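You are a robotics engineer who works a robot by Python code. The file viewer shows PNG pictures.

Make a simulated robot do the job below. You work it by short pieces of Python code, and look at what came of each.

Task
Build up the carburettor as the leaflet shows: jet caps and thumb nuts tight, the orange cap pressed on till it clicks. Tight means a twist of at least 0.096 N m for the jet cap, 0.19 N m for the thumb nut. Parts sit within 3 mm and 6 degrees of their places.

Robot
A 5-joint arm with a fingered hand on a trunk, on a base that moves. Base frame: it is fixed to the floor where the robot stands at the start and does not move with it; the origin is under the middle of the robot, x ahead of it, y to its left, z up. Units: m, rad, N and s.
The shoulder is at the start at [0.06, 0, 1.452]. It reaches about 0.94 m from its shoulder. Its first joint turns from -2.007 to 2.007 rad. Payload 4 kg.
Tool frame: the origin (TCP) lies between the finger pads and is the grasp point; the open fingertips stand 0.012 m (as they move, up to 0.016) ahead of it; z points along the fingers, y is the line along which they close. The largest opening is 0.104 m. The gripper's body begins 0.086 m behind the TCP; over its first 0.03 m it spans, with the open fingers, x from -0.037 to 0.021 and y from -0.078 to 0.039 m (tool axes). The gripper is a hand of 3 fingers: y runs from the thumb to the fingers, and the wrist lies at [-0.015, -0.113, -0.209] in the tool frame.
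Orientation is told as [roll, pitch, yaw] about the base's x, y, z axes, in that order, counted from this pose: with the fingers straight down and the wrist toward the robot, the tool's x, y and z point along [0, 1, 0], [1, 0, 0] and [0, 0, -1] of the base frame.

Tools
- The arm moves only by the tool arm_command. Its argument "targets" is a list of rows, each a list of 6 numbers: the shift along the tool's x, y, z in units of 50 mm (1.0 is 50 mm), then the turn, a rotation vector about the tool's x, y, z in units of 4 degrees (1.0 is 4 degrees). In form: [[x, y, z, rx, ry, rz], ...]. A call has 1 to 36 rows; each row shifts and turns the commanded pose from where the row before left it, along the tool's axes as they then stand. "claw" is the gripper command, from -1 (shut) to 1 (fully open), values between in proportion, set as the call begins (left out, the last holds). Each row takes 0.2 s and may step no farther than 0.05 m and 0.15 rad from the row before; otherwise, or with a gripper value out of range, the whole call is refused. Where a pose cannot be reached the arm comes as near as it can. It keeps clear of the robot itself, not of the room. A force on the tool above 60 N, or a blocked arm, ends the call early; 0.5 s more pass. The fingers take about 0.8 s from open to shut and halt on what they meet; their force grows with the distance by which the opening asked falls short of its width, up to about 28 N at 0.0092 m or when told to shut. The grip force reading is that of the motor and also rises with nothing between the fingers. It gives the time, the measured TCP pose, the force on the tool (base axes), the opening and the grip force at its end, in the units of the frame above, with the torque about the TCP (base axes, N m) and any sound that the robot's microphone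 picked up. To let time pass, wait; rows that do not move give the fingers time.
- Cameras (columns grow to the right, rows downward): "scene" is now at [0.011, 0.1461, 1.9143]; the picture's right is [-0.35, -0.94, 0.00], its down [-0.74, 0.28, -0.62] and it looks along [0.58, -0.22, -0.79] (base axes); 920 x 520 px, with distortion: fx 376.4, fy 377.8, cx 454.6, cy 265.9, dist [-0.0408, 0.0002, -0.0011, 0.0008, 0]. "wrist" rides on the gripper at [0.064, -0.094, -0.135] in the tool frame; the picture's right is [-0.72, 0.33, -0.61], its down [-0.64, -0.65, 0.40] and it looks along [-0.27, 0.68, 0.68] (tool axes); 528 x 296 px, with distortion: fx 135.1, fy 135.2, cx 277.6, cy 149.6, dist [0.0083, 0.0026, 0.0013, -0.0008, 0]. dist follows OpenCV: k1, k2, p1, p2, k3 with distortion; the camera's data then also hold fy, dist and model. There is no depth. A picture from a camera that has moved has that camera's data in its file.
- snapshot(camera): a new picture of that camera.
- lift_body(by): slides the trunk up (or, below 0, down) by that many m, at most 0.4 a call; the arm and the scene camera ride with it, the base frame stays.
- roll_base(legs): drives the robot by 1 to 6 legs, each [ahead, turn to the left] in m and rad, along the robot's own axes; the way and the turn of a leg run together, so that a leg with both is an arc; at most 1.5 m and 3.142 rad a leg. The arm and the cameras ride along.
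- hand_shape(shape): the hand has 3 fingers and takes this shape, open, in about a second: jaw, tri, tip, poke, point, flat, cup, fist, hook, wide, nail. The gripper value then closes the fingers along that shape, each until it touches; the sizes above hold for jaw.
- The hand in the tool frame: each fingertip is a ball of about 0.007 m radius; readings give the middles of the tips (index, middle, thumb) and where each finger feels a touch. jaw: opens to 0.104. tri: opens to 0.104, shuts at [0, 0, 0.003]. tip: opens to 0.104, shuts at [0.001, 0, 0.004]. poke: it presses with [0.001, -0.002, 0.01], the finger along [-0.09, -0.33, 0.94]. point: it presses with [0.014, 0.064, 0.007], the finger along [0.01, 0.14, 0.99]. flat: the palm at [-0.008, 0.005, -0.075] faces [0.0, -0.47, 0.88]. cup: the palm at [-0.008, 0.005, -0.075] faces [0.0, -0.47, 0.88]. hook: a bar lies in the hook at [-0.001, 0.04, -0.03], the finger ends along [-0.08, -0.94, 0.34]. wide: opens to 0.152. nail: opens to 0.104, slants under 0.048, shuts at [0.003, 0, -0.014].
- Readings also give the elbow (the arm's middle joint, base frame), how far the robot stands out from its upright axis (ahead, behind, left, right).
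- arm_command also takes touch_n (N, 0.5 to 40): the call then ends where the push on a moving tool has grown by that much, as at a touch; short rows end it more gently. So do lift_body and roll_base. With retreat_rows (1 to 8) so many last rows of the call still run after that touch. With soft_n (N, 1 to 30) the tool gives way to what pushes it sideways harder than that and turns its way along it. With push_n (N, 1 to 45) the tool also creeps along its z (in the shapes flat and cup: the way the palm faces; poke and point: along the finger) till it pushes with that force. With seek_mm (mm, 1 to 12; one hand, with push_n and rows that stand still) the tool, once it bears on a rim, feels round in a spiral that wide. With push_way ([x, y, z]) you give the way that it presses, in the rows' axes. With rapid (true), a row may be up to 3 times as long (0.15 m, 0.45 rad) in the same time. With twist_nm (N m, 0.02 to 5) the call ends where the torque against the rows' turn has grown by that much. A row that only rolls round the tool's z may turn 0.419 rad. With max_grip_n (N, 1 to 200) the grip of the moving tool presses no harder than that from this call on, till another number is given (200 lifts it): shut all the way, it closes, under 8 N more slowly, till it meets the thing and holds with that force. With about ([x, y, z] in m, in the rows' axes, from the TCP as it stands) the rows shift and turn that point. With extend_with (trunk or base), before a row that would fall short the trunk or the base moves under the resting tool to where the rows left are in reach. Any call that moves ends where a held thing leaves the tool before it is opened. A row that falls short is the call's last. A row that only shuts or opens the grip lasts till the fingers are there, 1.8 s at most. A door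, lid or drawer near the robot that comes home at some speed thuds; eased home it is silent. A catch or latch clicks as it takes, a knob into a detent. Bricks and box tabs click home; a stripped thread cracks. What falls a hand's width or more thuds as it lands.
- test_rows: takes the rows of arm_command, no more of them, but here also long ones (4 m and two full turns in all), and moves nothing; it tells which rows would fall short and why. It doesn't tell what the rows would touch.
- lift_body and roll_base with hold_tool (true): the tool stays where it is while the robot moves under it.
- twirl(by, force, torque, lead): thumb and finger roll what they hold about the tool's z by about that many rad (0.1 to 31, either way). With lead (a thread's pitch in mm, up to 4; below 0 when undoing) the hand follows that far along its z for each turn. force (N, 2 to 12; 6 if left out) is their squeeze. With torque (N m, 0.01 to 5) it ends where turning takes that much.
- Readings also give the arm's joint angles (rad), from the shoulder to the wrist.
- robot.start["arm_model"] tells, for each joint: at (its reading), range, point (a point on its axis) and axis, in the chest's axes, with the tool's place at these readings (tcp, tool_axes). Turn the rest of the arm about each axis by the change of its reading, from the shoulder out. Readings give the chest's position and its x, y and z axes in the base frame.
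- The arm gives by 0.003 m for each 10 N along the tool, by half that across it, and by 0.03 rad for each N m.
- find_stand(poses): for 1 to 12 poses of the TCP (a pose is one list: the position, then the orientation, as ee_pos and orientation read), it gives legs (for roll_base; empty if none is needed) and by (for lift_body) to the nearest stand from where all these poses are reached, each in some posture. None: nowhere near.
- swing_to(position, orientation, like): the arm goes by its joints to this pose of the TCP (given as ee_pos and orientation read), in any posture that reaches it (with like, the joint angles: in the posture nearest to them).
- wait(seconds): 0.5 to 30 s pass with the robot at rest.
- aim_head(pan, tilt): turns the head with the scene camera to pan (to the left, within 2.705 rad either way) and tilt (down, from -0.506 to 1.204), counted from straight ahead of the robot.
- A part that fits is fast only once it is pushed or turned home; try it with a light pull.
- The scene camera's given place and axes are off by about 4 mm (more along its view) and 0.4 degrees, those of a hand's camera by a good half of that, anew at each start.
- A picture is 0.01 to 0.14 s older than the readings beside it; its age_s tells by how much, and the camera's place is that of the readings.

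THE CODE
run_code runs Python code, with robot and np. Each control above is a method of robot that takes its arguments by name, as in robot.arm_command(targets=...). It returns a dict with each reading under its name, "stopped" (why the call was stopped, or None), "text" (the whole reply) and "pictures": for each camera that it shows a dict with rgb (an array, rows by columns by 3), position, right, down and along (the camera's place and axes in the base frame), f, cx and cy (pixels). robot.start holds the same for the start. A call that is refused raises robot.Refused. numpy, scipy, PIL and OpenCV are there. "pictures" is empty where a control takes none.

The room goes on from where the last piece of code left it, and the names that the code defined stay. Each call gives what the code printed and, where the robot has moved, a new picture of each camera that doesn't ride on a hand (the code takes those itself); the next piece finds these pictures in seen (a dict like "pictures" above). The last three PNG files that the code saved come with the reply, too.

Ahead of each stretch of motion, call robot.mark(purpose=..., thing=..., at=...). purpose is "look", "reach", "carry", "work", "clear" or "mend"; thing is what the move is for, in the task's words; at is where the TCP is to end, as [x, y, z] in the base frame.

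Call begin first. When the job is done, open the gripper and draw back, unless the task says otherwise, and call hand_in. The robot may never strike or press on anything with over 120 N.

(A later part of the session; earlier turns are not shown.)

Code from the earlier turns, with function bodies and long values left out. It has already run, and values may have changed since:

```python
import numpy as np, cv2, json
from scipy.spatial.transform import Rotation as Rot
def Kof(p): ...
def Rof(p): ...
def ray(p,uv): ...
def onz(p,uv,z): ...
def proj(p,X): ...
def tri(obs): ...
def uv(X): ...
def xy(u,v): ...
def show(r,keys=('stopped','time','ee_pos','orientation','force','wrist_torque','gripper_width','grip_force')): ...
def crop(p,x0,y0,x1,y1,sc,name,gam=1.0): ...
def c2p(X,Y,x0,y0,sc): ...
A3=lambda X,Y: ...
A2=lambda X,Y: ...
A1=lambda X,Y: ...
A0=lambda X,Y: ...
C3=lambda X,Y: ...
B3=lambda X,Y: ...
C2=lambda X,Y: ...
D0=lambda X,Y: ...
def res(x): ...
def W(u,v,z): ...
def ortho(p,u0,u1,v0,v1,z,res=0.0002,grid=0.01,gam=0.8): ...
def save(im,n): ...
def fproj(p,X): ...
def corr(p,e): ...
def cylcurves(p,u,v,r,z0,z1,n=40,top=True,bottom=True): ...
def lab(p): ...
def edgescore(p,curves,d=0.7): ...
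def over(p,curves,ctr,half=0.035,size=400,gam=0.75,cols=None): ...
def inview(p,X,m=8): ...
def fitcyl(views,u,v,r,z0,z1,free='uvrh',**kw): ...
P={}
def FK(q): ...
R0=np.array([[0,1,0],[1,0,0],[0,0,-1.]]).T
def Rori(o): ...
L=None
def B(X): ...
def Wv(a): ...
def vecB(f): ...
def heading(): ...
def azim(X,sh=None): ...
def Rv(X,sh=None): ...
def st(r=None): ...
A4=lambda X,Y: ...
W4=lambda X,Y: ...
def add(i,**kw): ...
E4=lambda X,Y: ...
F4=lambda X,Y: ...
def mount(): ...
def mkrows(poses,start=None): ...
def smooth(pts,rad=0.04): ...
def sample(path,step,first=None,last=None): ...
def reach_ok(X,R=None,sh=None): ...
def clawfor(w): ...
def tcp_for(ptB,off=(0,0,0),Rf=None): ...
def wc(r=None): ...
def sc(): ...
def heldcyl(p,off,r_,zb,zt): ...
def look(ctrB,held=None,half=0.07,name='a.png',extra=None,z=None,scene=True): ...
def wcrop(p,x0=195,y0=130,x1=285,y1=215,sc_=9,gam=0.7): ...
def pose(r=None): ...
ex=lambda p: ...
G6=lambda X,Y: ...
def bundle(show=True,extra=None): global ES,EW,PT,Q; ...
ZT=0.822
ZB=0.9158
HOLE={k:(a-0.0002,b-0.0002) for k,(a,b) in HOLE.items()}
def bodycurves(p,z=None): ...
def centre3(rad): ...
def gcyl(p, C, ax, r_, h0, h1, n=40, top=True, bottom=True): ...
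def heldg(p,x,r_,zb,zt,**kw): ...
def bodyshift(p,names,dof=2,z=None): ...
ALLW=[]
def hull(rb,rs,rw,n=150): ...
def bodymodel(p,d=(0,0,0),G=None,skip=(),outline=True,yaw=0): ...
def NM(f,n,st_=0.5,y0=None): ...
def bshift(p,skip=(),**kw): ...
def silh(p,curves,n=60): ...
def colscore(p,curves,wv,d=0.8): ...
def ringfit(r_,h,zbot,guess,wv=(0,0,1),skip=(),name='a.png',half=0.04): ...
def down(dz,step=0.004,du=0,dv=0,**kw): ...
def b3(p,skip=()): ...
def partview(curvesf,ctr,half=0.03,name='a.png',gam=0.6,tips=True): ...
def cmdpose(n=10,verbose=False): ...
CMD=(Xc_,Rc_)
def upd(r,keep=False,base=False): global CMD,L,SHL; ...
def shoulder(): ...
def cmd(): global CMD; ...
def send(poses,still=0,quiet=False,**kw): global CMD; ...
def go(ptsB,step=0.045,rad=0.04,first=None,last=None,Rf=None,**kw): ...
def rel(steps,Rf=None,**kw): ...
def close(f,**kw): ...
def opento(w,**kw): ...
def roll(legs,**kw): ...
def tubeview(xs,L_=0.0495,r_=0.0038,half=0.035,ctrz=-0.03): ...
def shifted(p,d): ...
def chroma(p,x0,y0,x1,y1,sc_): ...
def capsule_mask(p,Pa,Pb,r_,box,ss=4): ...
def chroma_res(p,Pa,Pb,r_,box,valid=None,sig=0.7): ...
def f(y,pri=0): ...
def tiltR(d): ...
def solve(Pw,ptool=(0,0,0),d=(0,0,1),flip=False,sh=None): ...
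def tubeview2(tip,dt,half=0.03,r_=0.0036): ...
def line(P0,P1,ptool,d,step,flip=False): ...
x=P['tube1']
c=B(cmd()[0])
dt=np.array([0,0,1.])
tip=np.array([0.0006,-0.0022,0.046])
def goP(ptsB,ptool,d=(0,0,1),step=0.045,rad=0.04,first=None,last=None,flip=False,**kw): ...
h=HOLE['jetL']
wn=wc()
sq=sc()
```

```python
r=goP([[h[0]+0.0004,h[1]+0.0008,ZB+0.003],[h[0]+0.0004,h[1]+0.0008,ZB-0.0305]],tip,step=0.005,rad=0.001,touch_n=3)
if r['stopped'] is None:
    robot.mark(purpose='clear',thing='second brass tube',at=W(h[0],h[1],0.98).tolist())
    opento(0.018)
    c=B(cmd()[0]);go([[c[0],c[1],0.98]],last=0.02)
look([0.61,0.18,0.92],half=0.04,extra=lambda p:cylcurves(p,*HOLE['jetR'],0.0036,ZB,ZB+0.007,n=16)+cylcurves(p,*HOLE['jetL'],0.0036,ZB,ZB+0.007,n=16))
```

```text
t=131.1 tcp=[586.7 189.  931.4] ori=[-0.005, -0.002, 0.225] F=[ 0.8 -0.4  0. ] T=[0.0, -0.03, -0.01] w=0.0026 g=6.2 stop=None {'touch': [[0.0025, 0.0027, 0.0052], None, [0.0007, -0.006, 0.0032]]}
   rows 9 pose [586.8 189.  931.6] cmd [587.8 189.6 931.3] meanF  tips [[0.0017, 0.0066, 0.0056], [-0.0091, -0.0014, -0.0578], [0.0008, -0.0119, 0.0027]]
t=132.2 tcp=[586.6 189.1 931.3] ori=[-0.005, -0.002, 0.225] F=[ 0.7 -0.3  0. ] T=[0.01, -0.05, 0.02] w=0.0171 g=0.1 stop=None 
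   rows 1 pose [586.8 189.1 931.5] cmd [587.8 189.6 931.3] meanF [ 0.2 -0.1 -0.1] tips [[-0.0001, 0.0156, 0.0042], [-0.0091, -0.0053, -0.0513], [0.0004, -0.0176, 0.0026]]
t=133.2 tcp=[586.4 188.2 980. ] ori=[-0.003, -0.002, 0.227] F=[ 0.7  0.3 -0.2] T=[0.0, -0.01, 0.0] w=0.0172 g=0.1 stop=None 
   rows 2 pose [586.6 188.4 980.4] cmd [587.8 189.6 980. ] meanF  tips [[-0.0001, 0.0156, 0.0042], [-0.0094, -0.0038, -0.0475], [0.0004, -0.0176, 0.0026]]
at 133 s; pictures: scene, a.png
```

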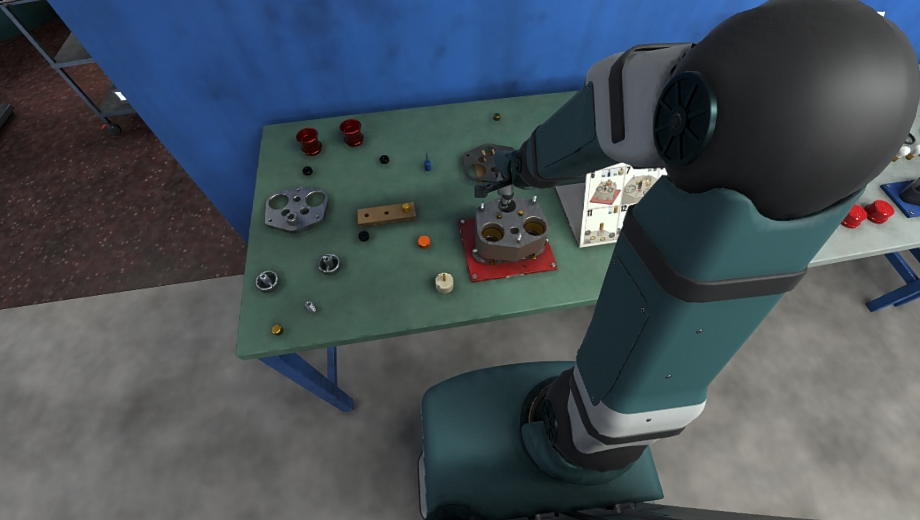

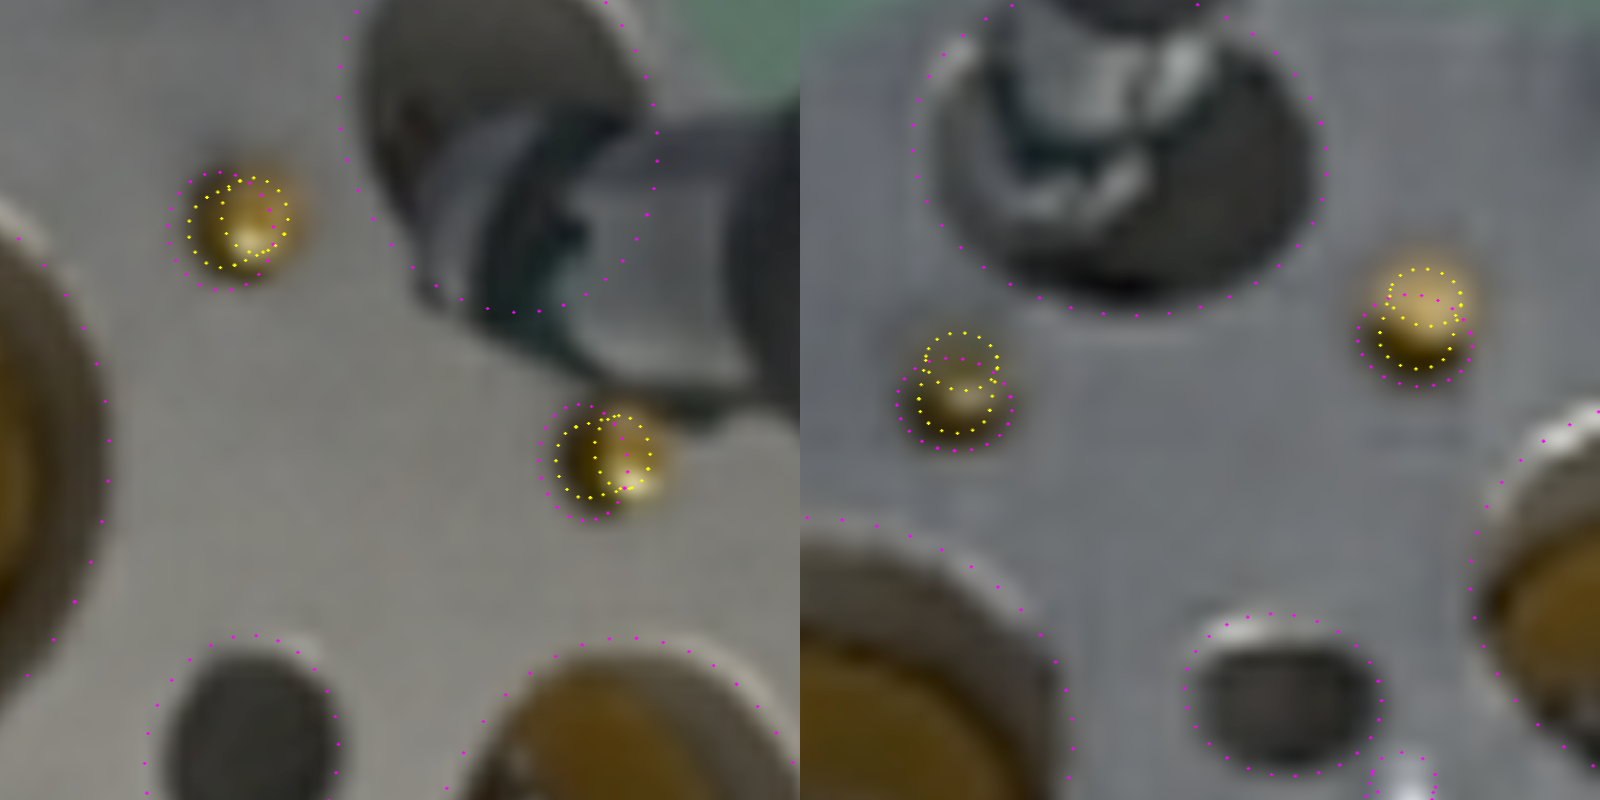

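```python
Xq,Rq=cmdpose(8);print('cmd drift',(B(Xq)-B(CMD[0]))*1000,Rot.from_matrix(Rq@CMD[1].T).as_rotvec());CMD=(Xq,Rq)
x=P['cap2'].copy();x[4]=ZT+0.013;x[2]=0.009
robot.mark(purpose='reach',thing='jet cap',at=W(x[0],x[1],0.836).tolist())
PIN=np.array([0.0008,-0.001,0])
goP([[0.50,0.17,0.975],[x[0]+0.03,x[1]+0.008,0.91],[x[0],x[1],0.885],[x[0],x[1],0.852]],PIN,claw=clawfor(0.036),rad=0.03)
def locate(x,wv=None,free='uv',half=0.03,name='a.png'):
    "fit an upright part in the wrist picture; gives its place in the tool frame and on the bench"
    p=wc()
    if wv is None: y=fitcyl([p],*x,free=free)
    else:
        d=NM(lambda d:-colscore(p,cylcurves(p,x[0]+d[0]*1e-3,x[1]+d[1]*1e-3,x[2],x[3],x[4]),wv,1.2),2,1.0)
        d=NM(lambda d:-colscore(p,cylcurves(p,x[0]+d[0]*1e-3,x[1]+d[1]*1e-3,x[2],x[3],x[4]),wv),2,0.4,d);y=np.array(x,float);y[:2]+=d*1e-3
    tm,Rm=mount();R=Rof(L['w'])@Rm.T;X=np.array(L['w']['position'])-R@tm
    t=R.T@(W(y[0],y[1],(y[3]+y[4])/2)-X)
    Xc2,Rc2=cmd();onb=B(Xc2+Rc2@t)
    print('fit',np.round(y*1000,1),'in tool',np.round(t*1000,1),'by commanded pose',np.round(onb*1000,1))
    partview(lambda q:cylcurves(q,*y,n=24),[y[0],y[1],(y[3]+y[4])/2],half,name=name);return onb
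locate(x);locate(x,(0,0.5,1))
```

```text
cmd drift [-0.3715 -0.0877  0.3204] [-0.0004 -0.     -0.0002]
t=136.3 tcp=[ 89.3  42.6 851.6] ori=[0.0, 0.002, 1.283] F=[-0.5  0.3  0.3] T=[0.01, -0.01, -0.01] w=0.0334 g=0.0 stop=None 
   rows 14 pose [ 89.8  42.9 850.6] cmd [ 90.2  42.6 852. ] meanF  tips [[0.0001, 0.0247, 0.0039], [-0.0089, -0.003, -0.0462], [-0.0002, -0.026, 0.0031]]
fit [ 91.2  42.1   9.  822.  835. ] in tool [ 0.3 -1.3 21. ] by commanded pose [ 91.2  41.7 831. ]
fit [ 90.8  42.5   9.  822.  835. ] in tool [ 0.1 -0.7 21. ] by commanded pose [ 90.8  42.1 831. ]
at 136 s; pictures: scene, a.png
```

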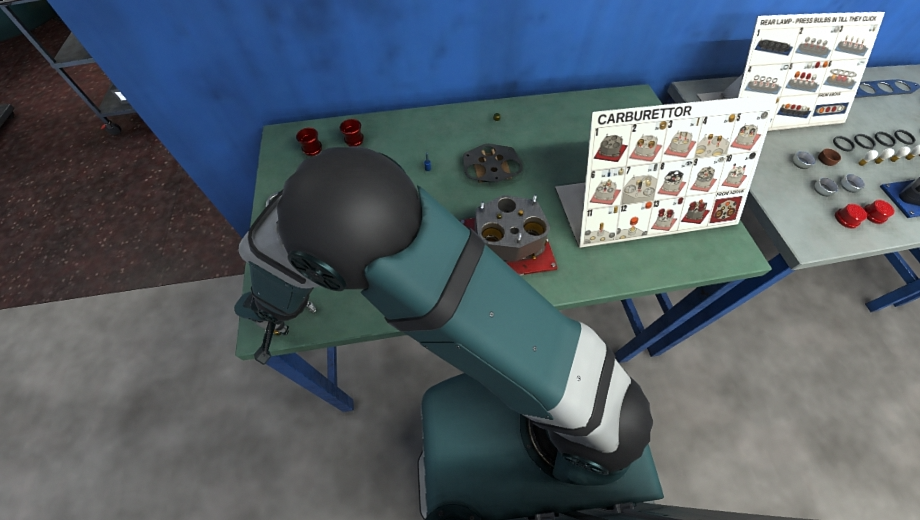

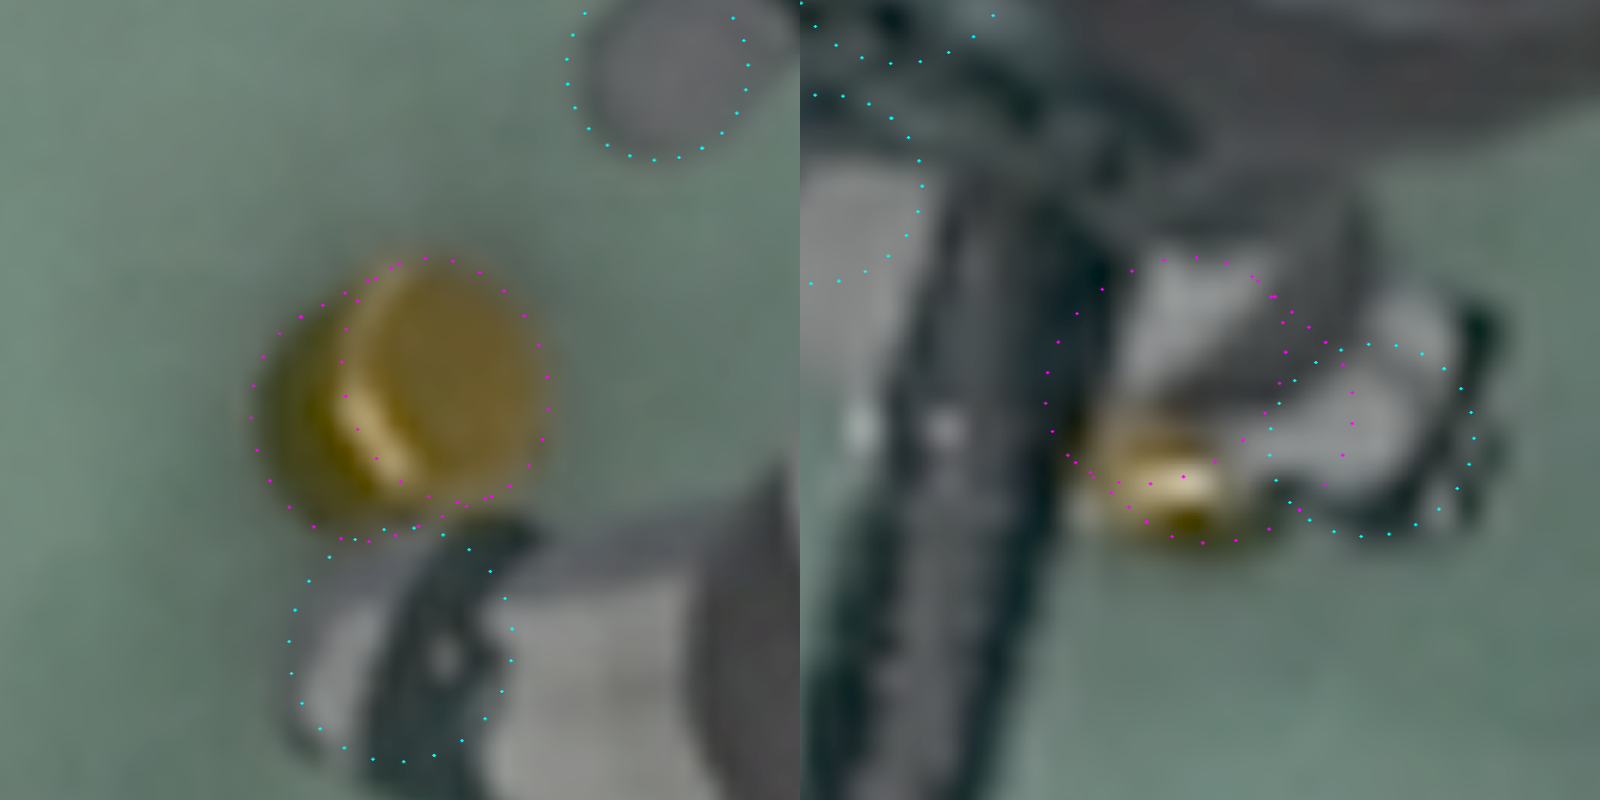

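```python
r=goP([[0.0908,0.0418,0.8358]],PIN,step=0.008)
close(8)
zb=B(pose()[0])[2]-ZT;print(zb)
t=np.array(L['touch'][0]);t2=np.array(L['touch'][2]);ft=np.array(L['fingertips']);print((t+t2)/2,(ft[0]+ft[2])/2)
wg=wc()
partview(lambda q:cylcurves(q,0.0908,0.0418,0.009,ZT,ZT+0.013,n=24),[0.0908,0.0418,0.83],0.03)
```

```text
t=137.4 tcp=[ 89.1  43.9 836.4] ori=[0.0, 0.0, 1.283] F=[-0.2  0.1  1.2] T=[0.02, 0.02, 0.02] w=0.0334 g=0.1 stop=None 
   rows 4 pose [ 89.   43.  835.5] cmd [ 90.4  43.  835.8] meanF  tips [[0.0001, 0.0247, 0.0039], [-0.0089, -0.003, -0.0462], [-0.0002, -0.026, 0.0031]]
t=138.9 tcp=[ 89.1  43.9 836.4] ori=[0.0, 0.0, 1.283] F=[ 0.9  0.1 -0.3] T=[0.02, 0.0, 0.02] w=0.0133 g=8.0 stop=None {'touch': [[0.0003, 0.0087, 0.0041], None, [0.0004, -0.0101, 0.0037]]}
   rows 1 pose [ 89.   43.  835.5] cmd [ 90.4  43.  835.8] meanF [0.1 0.1 0.2] tips [[0.0018, 0.0134, 0.0034], [-0.0088, -0.003, -0.0526], [0.0005, -0.0158, 0.0028]]
0.013545495537060526
[ 0.0003 -0.0007  0.0039] [ 0.0011 -0.0012  0.0031]
at 139 s; pictures: scene, a.png
```

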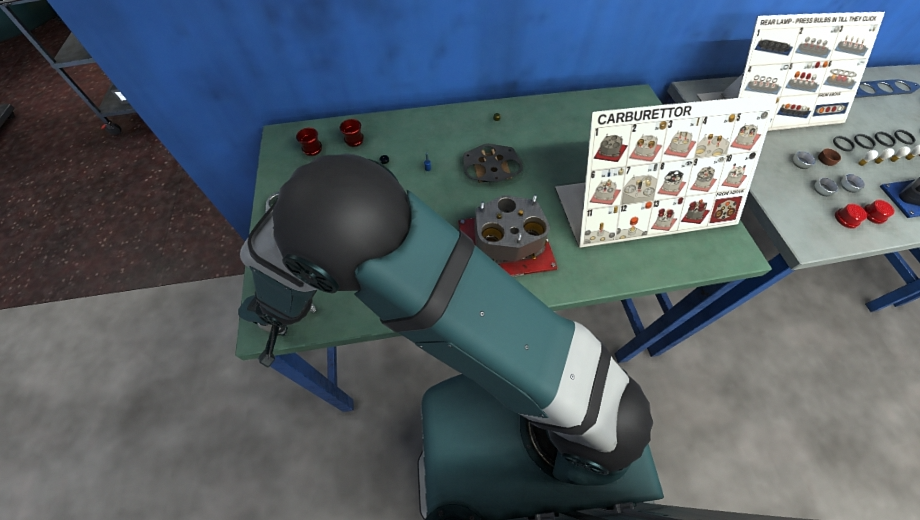

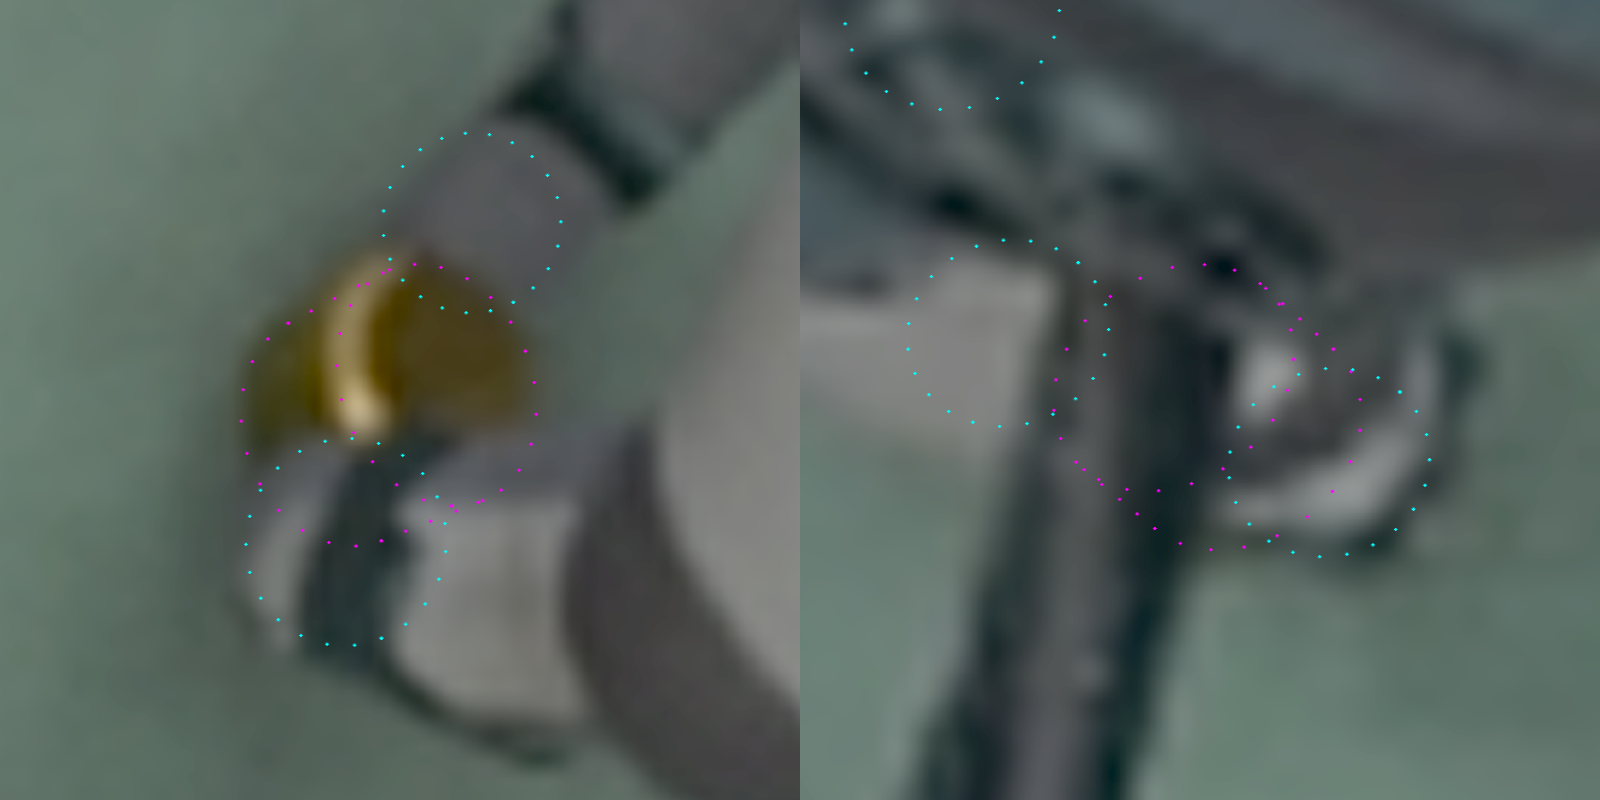

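```python
def campose(r):
    tm,Rm=mount();R=Rof(r['w'])@Rm.T;return np.array(r['w']['position'])-R@tm,R
def relpt(ptool,r=None,skip=(),fn=None):
    r=r or L;X,R=campose(r);d=(fn or b3)(wc(r),skip);return B(X+R@np.array(ptool))*1000-d,d
for r_ in ALLW:
    if r_['time'] in(128.9,131.1,132.2): print(r_['time'],relpt([0.0014,-0.002,0.015],r_),np.round(B(r_['ee_pos'])*1000,1))
capP=np.array([0.0005,-0.001,0.0135])
robot.mark(purpose='carry',thing='jet cap',at=W(*HOLE['jetL'],0.934).tolist())
c=B(cmd()[0]);h=HOLE['jetL']
goP([[c[0],c[1],0.89],[h[0]-0.09,h[1]-0.025,0.965],[h[0],h[1],0.962],[h[0]+0.0005,h[1]+0.0005,ZB+0.012]],capP,first=0.01,rad=0.03)
print(relpt(capP),h)
def heldview(ptool,r_,hh,ctr=None,half=0.03,extra=None,d=None):
    ims=[]
    for i,p in enumerate((wc(),sc())):
        X,R=campose(L) if i==0 else pose()
        c=bodycurves(p);cols=[(255,0,255)]*len(c);h_=gcyl(p,X+R@ptool,-R[:,2] if d is None else -R@d,r_,0,hh,n=24);c+=h_;cols+=[(0,255,255)]*len(h_)
        if extra: e=extra(p);c+=e;cols+=[(255,255,0)]*len(e)
        ims.append(over(p,c,X+R@ptool,half,800,gam=0.6,cols=cols))
    save(np.hstack(ims),'a.png')
tubes=lambda p:cylcurves(p,*HOLE['jetR'],0.004,ZB,ZB+0.008,n=16)+cylcurves(p,*HOLE['jetL'],0.004,ZB,ZB+0.008,n=16)
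heldview(capP,0.009,0.013,extra=tubes)
```

```text
128.9 (array([584.5247, 185.0245, 953.0442]), array([0.9357, 0.0649, 0.115 ])) [586.3 187.3 968. ]
131.1 (array([585.1873, 186.6864, 916.6227]), array([0.2788, 0.4729, 0.1538])) [586.7 189.  931.4]
132.2 (array([585.1693, 186.7303, 916.5592]), array([0.3026, 0.4948, 0.1589])) [586.6 189.1 931.3]
t=142.7 tcp=[586.6 187.8 941.3] ori=[-0.003, 0.004, 0.227] F=[-0.5  0.3 -0.2] T=[0.0, 0.02, 0.03] w=0.0122 g=8.4 stop=None {'touch': [[0.0001, 0.009, 0.0044], None, [0.0007, -0.0108, 0.0034]]}
   rows 16 pose [586.9 188.2 940.6] cmd [587.8 188.1 941.3] meanF  tips [[0.0018, 0.0134, 0.0034], [-0.0082, -0.0021, -0.0586], [0.0007, -0.0151, 0.0033]]
(array([585.6676, 186.257 , 927.1204]), array([ 0.9968,  1.2762, -0.8156])) (0.5867, 0.1866)
at 143 s; pictures: scene, a.png
```

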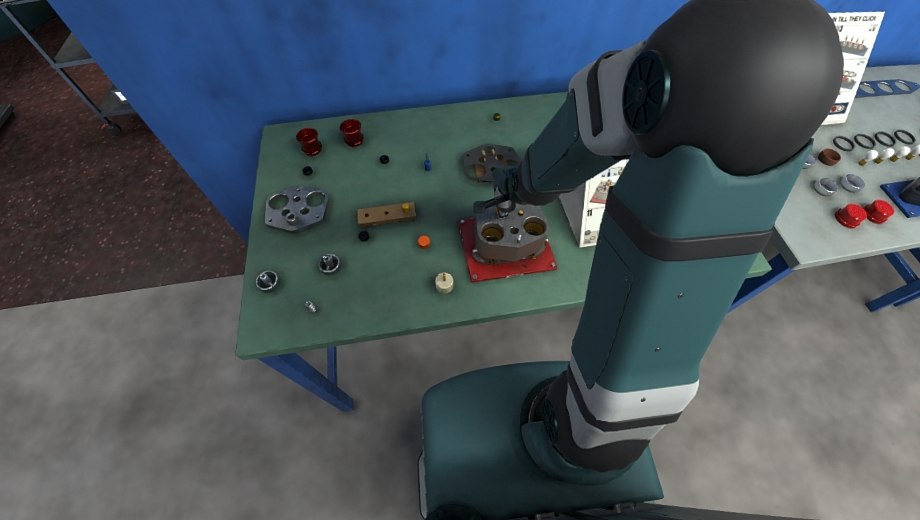

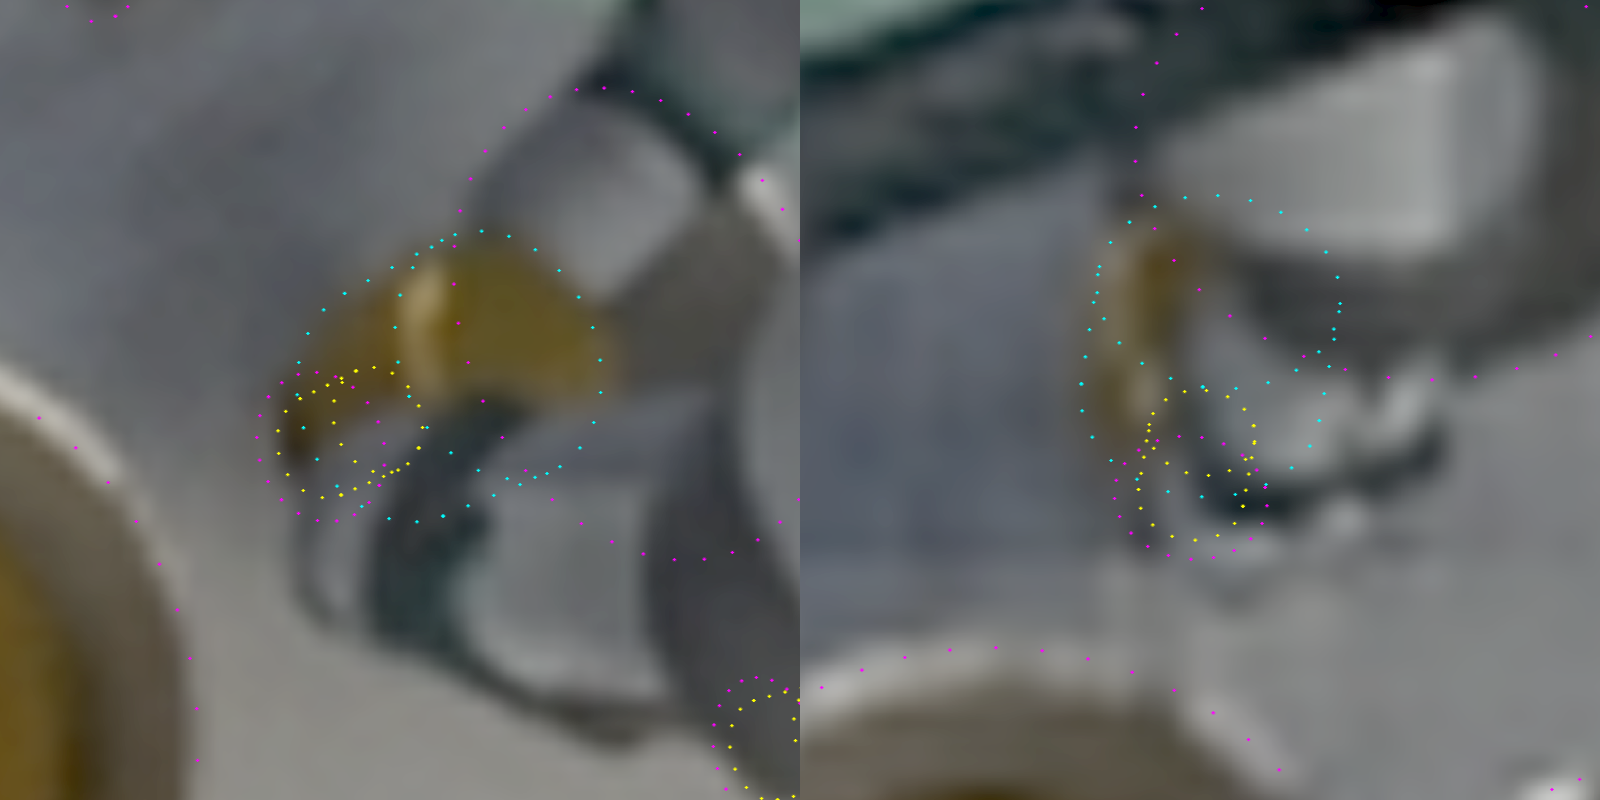

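```python
r=rel([(0,0.0004,-0.002)]+[(0,0,-0.002)]*5,touch_n=2.5)
print(relpt(capP))
heldview(capP,0.009,0.013,extra=tubes)
```

```text
t=144.4 tcp=[585.7 189.5 934.5] ori=[-0.003, 0.004, 0.227] F=[-0.1  0.2  1.3] T=[-0.05, -0.01, 0.0] w=0.0116 g=8.1 stop=stopped in row 6: the force on the tool changed by as much as was asked; the commanded pose now lies on the row's line, as far along as the tool got {'touch': [[0.0009, 0.0088, 0.0037], None, [0.0026, -0.0103, 0.0032]]}
   rows 6 pose [586.2 188.7 934.3] cmd None meanF  tips [[0.0018, 0.0134, 0.0034], [-0.0082, -0.0021, -0.0586], [0.0015, -0.0161, 0.003]]
(array([585.2384, 186.2883, 920.896 ]), array([ 0.9157,  0.7268, -0.3185]))
at 144 s; pictures: scene, a.png
```

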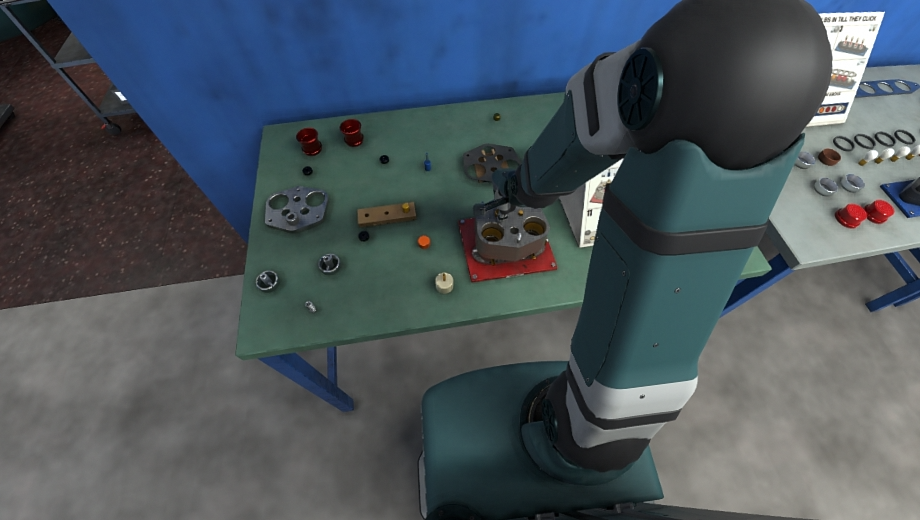

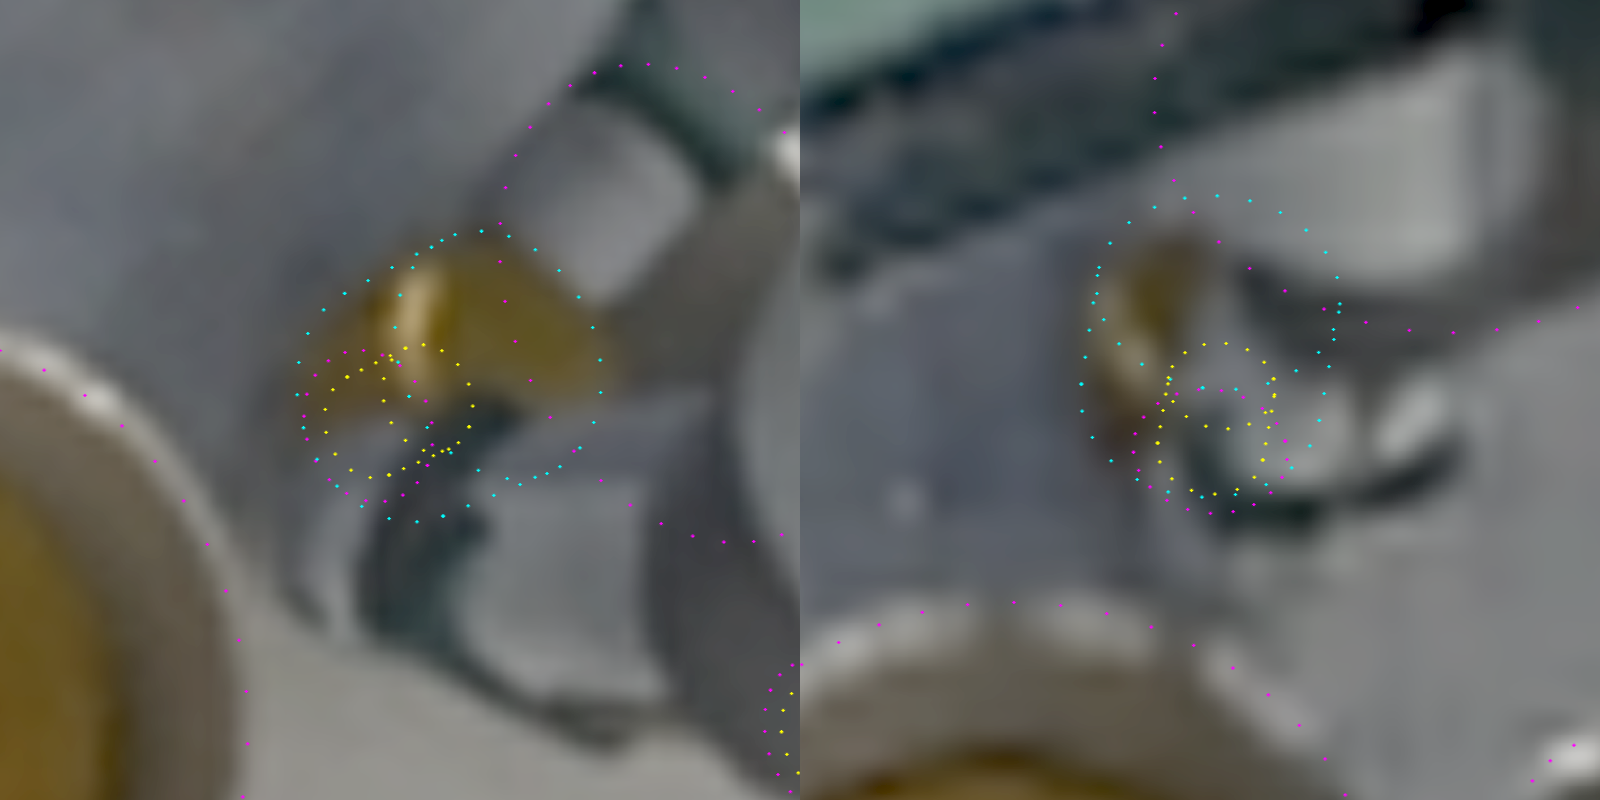

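```python
robot.mark(purpose='work',thing='jet cap',at=W(*HOLE['jetL'],0.930).tolist())
r=upd(robot.twirl(by=6.3,force=8,torque=0.13,lead=1.5));print(r['text'])
print(np.round(B(pose()[0])*1000,1))
look([*HOLE['jetL'],0.922],half=0.03,extra=lambda p:cylcurves(p,*HOLE['jetL'],0.009,ZB,ZB+0.013,n=24))
```

```text
time: 162.9
ee_pos: [0.717, -0.3164, 0.9331]
orientation: [0.001, 0.002, 0.218]
force: [0.1, 0.0, -0.5]
wrist_torque: [-0.02, 0.02, -0.01]
gripper_width: 0.0201
grip_force: 0.1
shape: tip
fingertips: [[0.0059, 0.0163, 0.0037], [-0.0083, -0.0021, -0.0506], [-0.0036, -0.0199, 0.0037]]
joint angles: [-0.012, 0.278, 0.0, 2.388, 0.0, -0.166, 0.003]
elbow: [0.4169, -0.3992, 1.4406]
trunk travel left (down, up): [-0.637, 0.353]
robot x, y, heading: [0.2318, -0.4366, 0.208]
stands out: [0.541, 0.286, 0.326, 0.326]
chest position: [0.2351, -0.4387, 1.1242]
chest axes: [[0.9784, 0.2068, 0.0], [-0.2068, 0.9784, 0.0], [0.0, 0.0, 1.0]]
head pan, tilt: [-0.098, 1.052]
fingers rolled: 6.266
strokes: 9
[587.5 188.1 933.3]
at 163 s; pictures: scene, a.png
```

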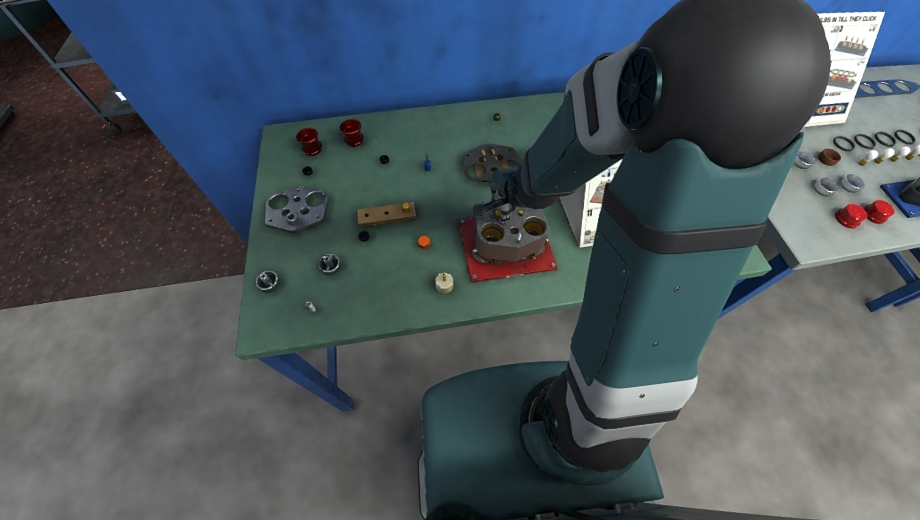

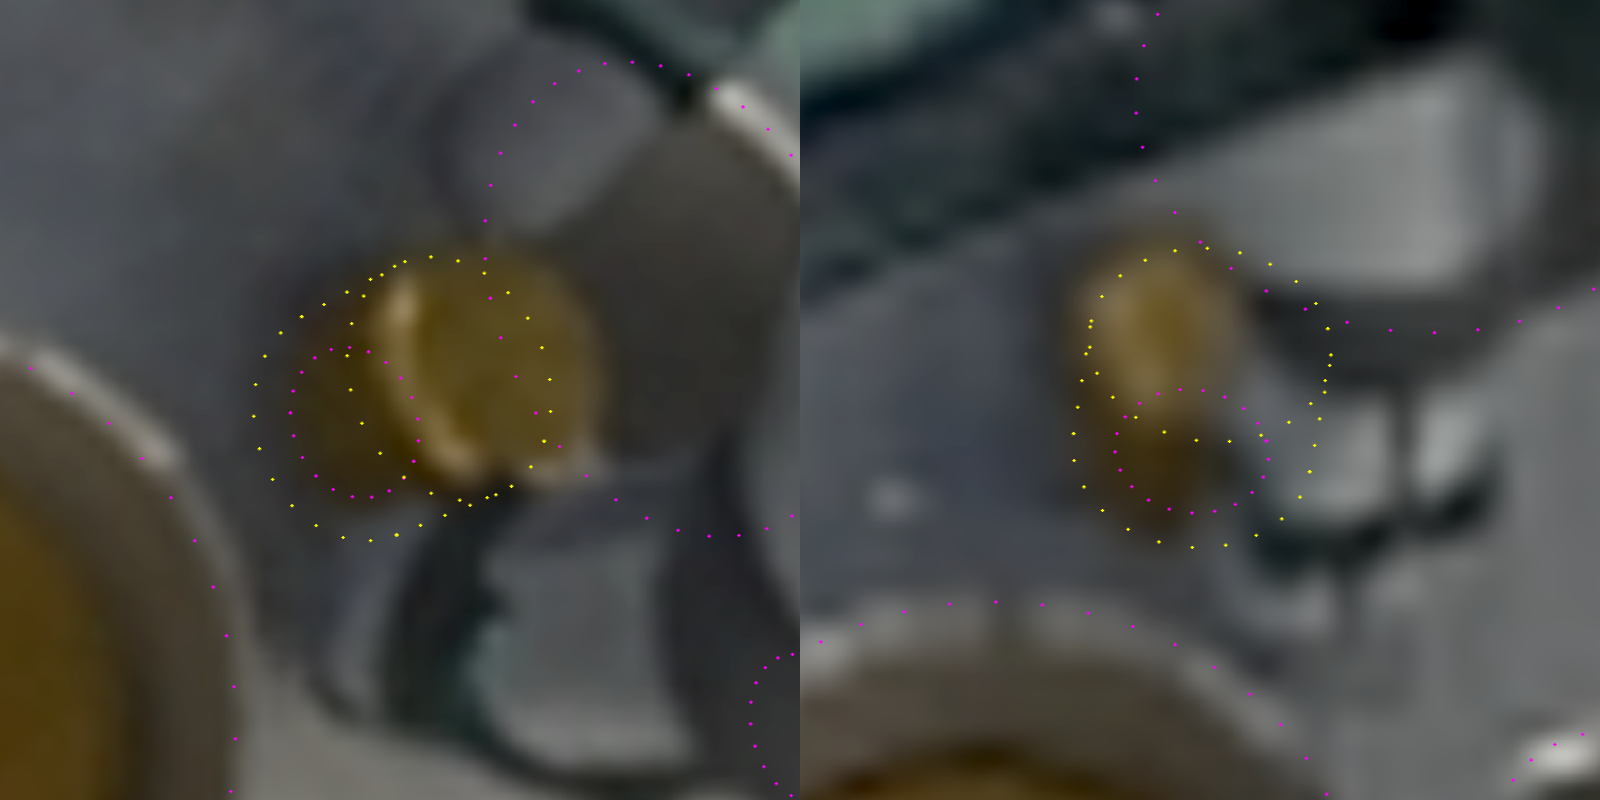

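```python
def capz(hole,r_=0.009,hh=0.013,wv=(0,0.3,1),z0=None,fn=None,p=None):
    z0=z0 or ZB;p=p or wc();d=(fn or b3)(p);q=shifted(p,d);zs=np.arange(-2,14,0.2)
    sc_=[colscore(q,cylcurves(q,*hole,r_,z0+z*1e-3,z0+hh+z*1e-3),wv) for z in zs];z=zs[int(np.argmax(sc_))]
    save(np.hstack([over(q,cylcurves(q,*hole,r_,z0+zz*1e-3,z0+hh+zz*1e-3,n=24),W(*hole,z0+0.008),0.025,700,gam=0.55) for zz in(z,0)]),'a.png')
    return round(z,1),d
print(capz(HOLE['jetL']))
r=upd(robot.twirl(by=9.4,force=8,torque=0.13,lead=1.25));st();print(r['text'][-200:])
print(np.round(B(pose()[0])*1000,1),capz(HOLE['jetL']))
```

```text
(np.float64(3.2), array([1.726 , 0.9497, 0.1909]))
t=197.4 tcp=[588.1 188.8 931.4] ori=[0.001, 0.002, 0.218] F=[-0.6 -0.3  0.7] T=[0.02, 0.0, 0.0] w=0.0197 g=0.1 stop=None {'fingers rolled': 9.46, 'strokes': 16}
6, 0.326, 0.326]
chest position: [0.2351, -0.4387, 1.1242]
chest axes: [[0.9784, 0.2068, 0.0], [-0.2068, 0.9784, 0.0], [0.0, 0.0, 1.0]]
head pan, tilt: [-0.098, 1.052]
fingers rolled: 9.46
strokes: 16
[587.7 188.5 931.2] (np.float64(2.0), array([ 0.9785,  0.8281, -0.1452]))
at 197 s; pictures: scene, a.png
```

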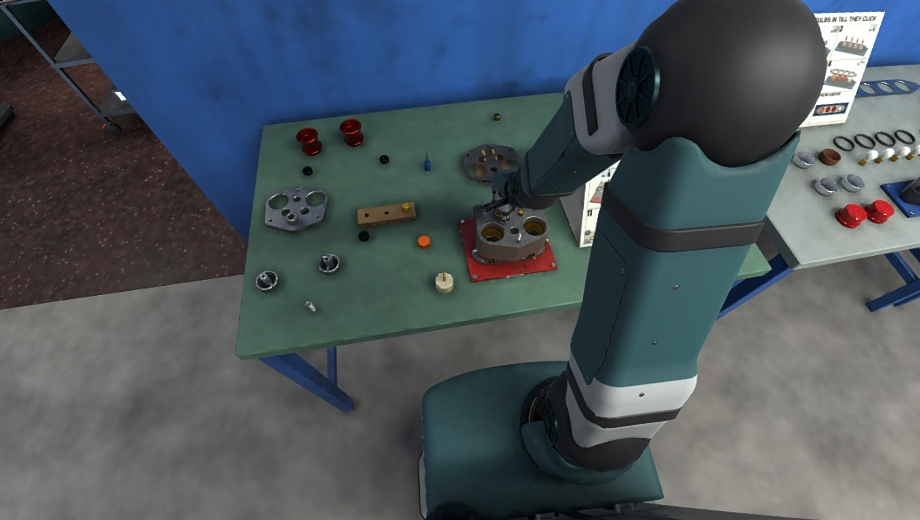

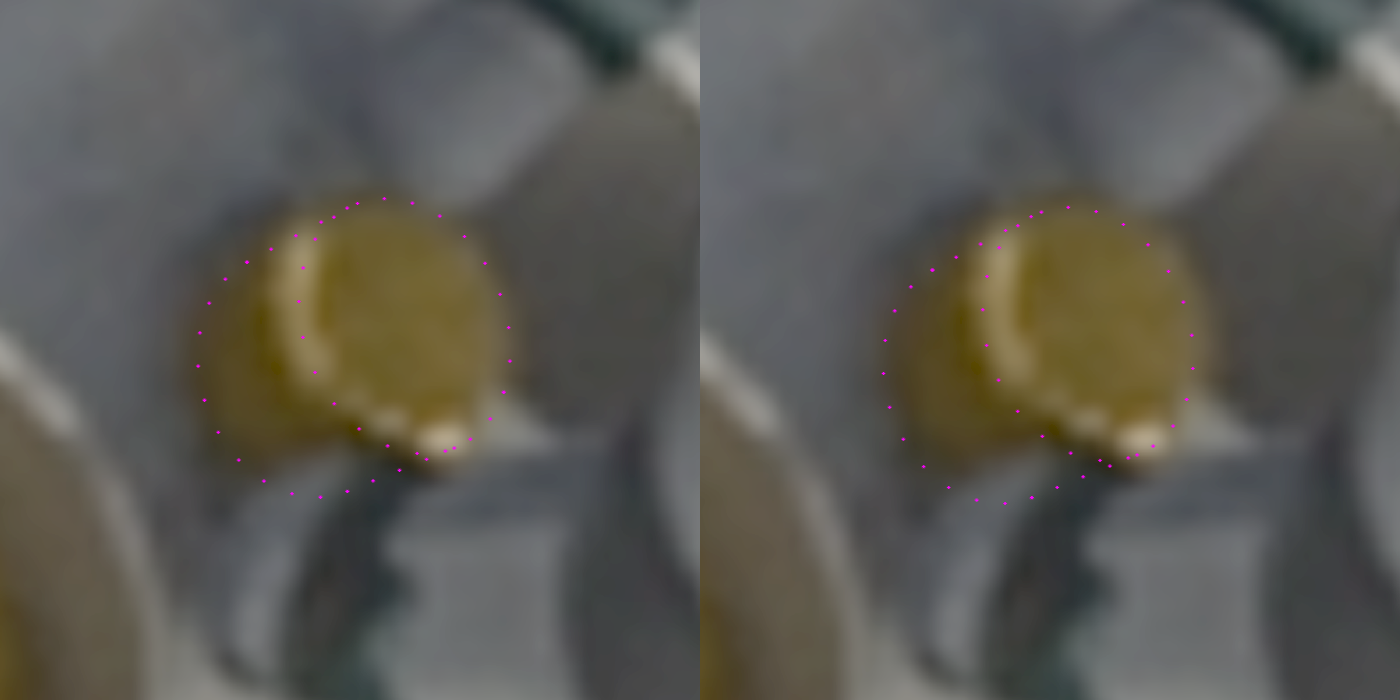

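```python
r=upd(robot.twirl(by=16,force=8,torque=0.13,lead=0.8));st();print(r['text'][-300:])
print(np.round(B(pose()[0])*1000,1),capz(HOLE['jetL']))
```

```text
t=210.6 tcp=[586.7 187.4 927.8] ori=[0.001, 0.0, 0.218] F=[ 0.6 -1.5  5.3] T=[0.03, 0.0, -0.06] w=0.0145 g=9.1 stop=the wrist has no room to roll {'touch': [[0.0021, 0.0113, 0.0057], None, [-0.0003, -0.0116, 0.0038]], 'fingers rolled': 1.082, 'strokes': 2}
: [0.2318, -0.4366, 0.208]
stands out: [0.54, 0.286, 0.326, 0.326]
chest position: [0.2347, -0.4388, 1.1242]
chest axes: [[0.9784, 0.2068, 0.0004], [-0.2068, 0.9784, 0.0], [-0.0004, -0.0001, 1.0]]
head pan, tilt: [-0.098, 1.052]
fingers rolled: 1.082
strokes: 2
stopped: the wrist has no room to roll
[587.5 187.1 927.8] (np.float64(2.0), array([ 2.2959, -0.0396, -0.5931]))
at 211 s; pictures: scene, a.png
```

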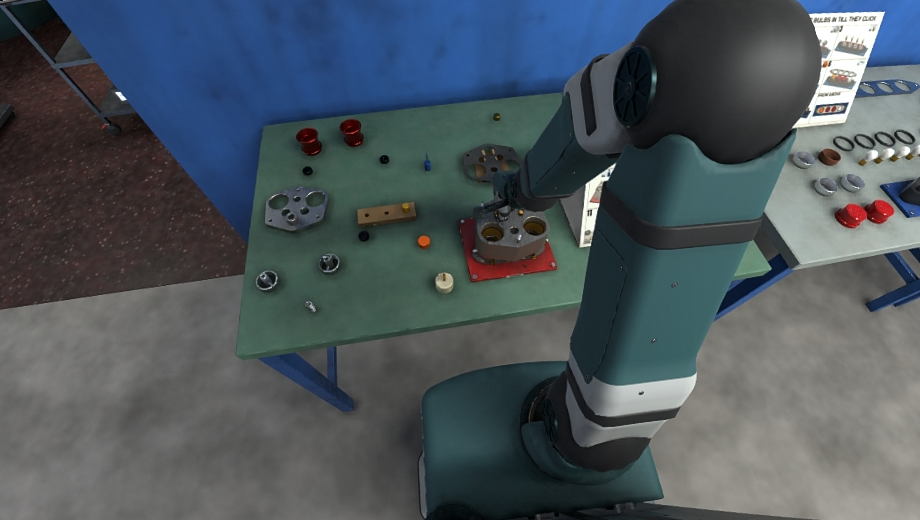

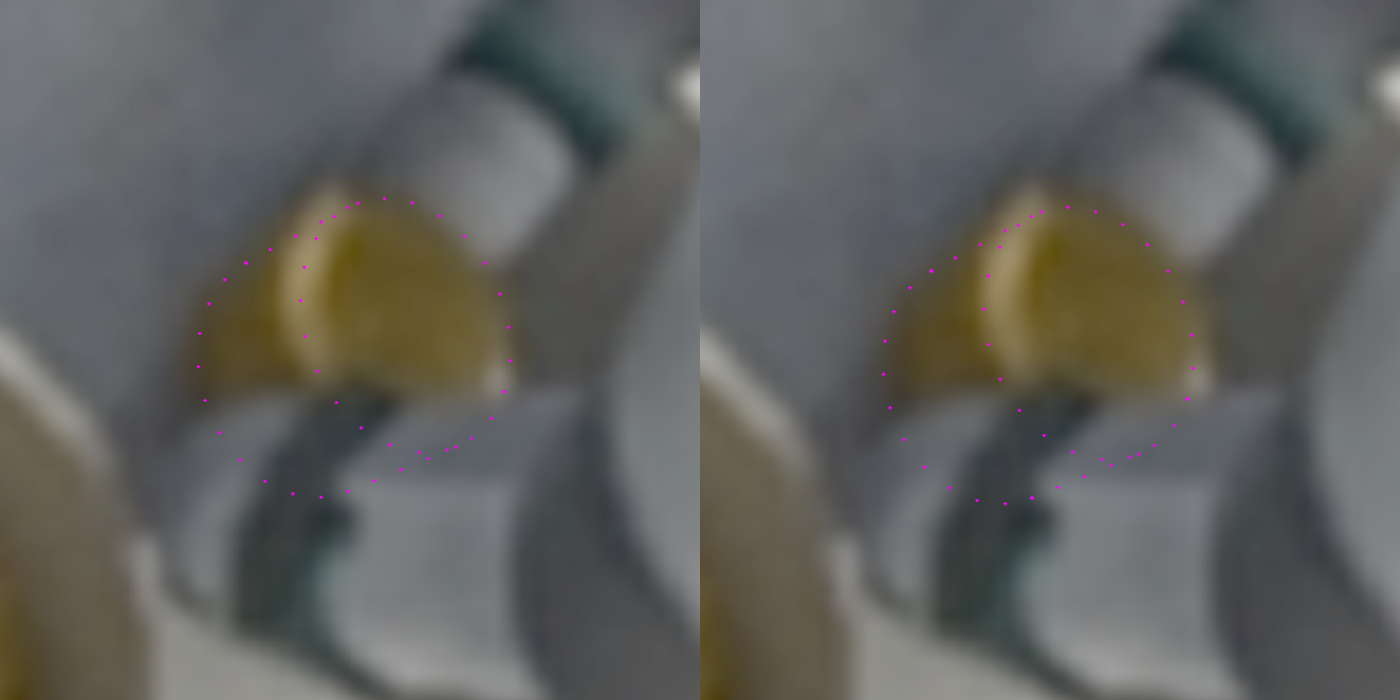

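```python
X,R=cmd();print(B(X),Rot.from_matrix(R@R0.T).as_euler('xyz'),azim(X))
PC=np.array([0.0008,-0.001,0.0037])
def dth(th): return np.array([np.sin(th),0,np.cos(th)])
CP=W(HOLE['jetL'][0]+0.0006,HOLE['jetL'][1]+0.0008,0.9275)
ps=[solve(CP+[0,0,-0.001],PC,dth(0.03)),solve(CP,PC,dth(0.08)),solve(CP,PC,dth(0.12))]
send(ps,claw=clawfor(0.026))
close(26)
```

```text
[0.5874 0.188  0.9277] [ 0.0021 -0.0001  0.2179] 0.2189848656074253
t=211.7 tcp=[587.8 188.4 929.4] ori=[-0.12, 0.004, 0.397] F=[-0.2 -0.2  0.2] T=[-0.04, 0.0, -0.03] w=0.024 g=0.2 stop=None 
   rows 3 pose [587.3 187.7 930.2] cmd [587.5 188.4 931.3] meanF  tips [[0.0011, 0.0197, 0.0039], [-0.0074, -0.0038, -0.0546], [0.0009, -0.021, 0.0027]]
t=212.6 tcp=[587.7 187.8 929.4] ori=[-0.119, 0.004, 0.393] F=[ 2.7 -0.6 -0.4] T=[0.01, -0.01, -0.04] w=0.0156 g=26.2 stop=None {'touch': [[0.0013, 0.0092, 0.0029], None, [0.0008, -0.0099, 0.0024]]}
   rows 1 pose [587.5 187.3 929.9] cmd [587.5 188.4 931.3] meanF [ 0.5 -0.4 -0.2] tips [[0.0014, 0.0127, 0.0026], [-0.0085, -0.003, -0.0479], [0.0002, -0.0143, 0.002]]
at 213 s; pictures: scene
```

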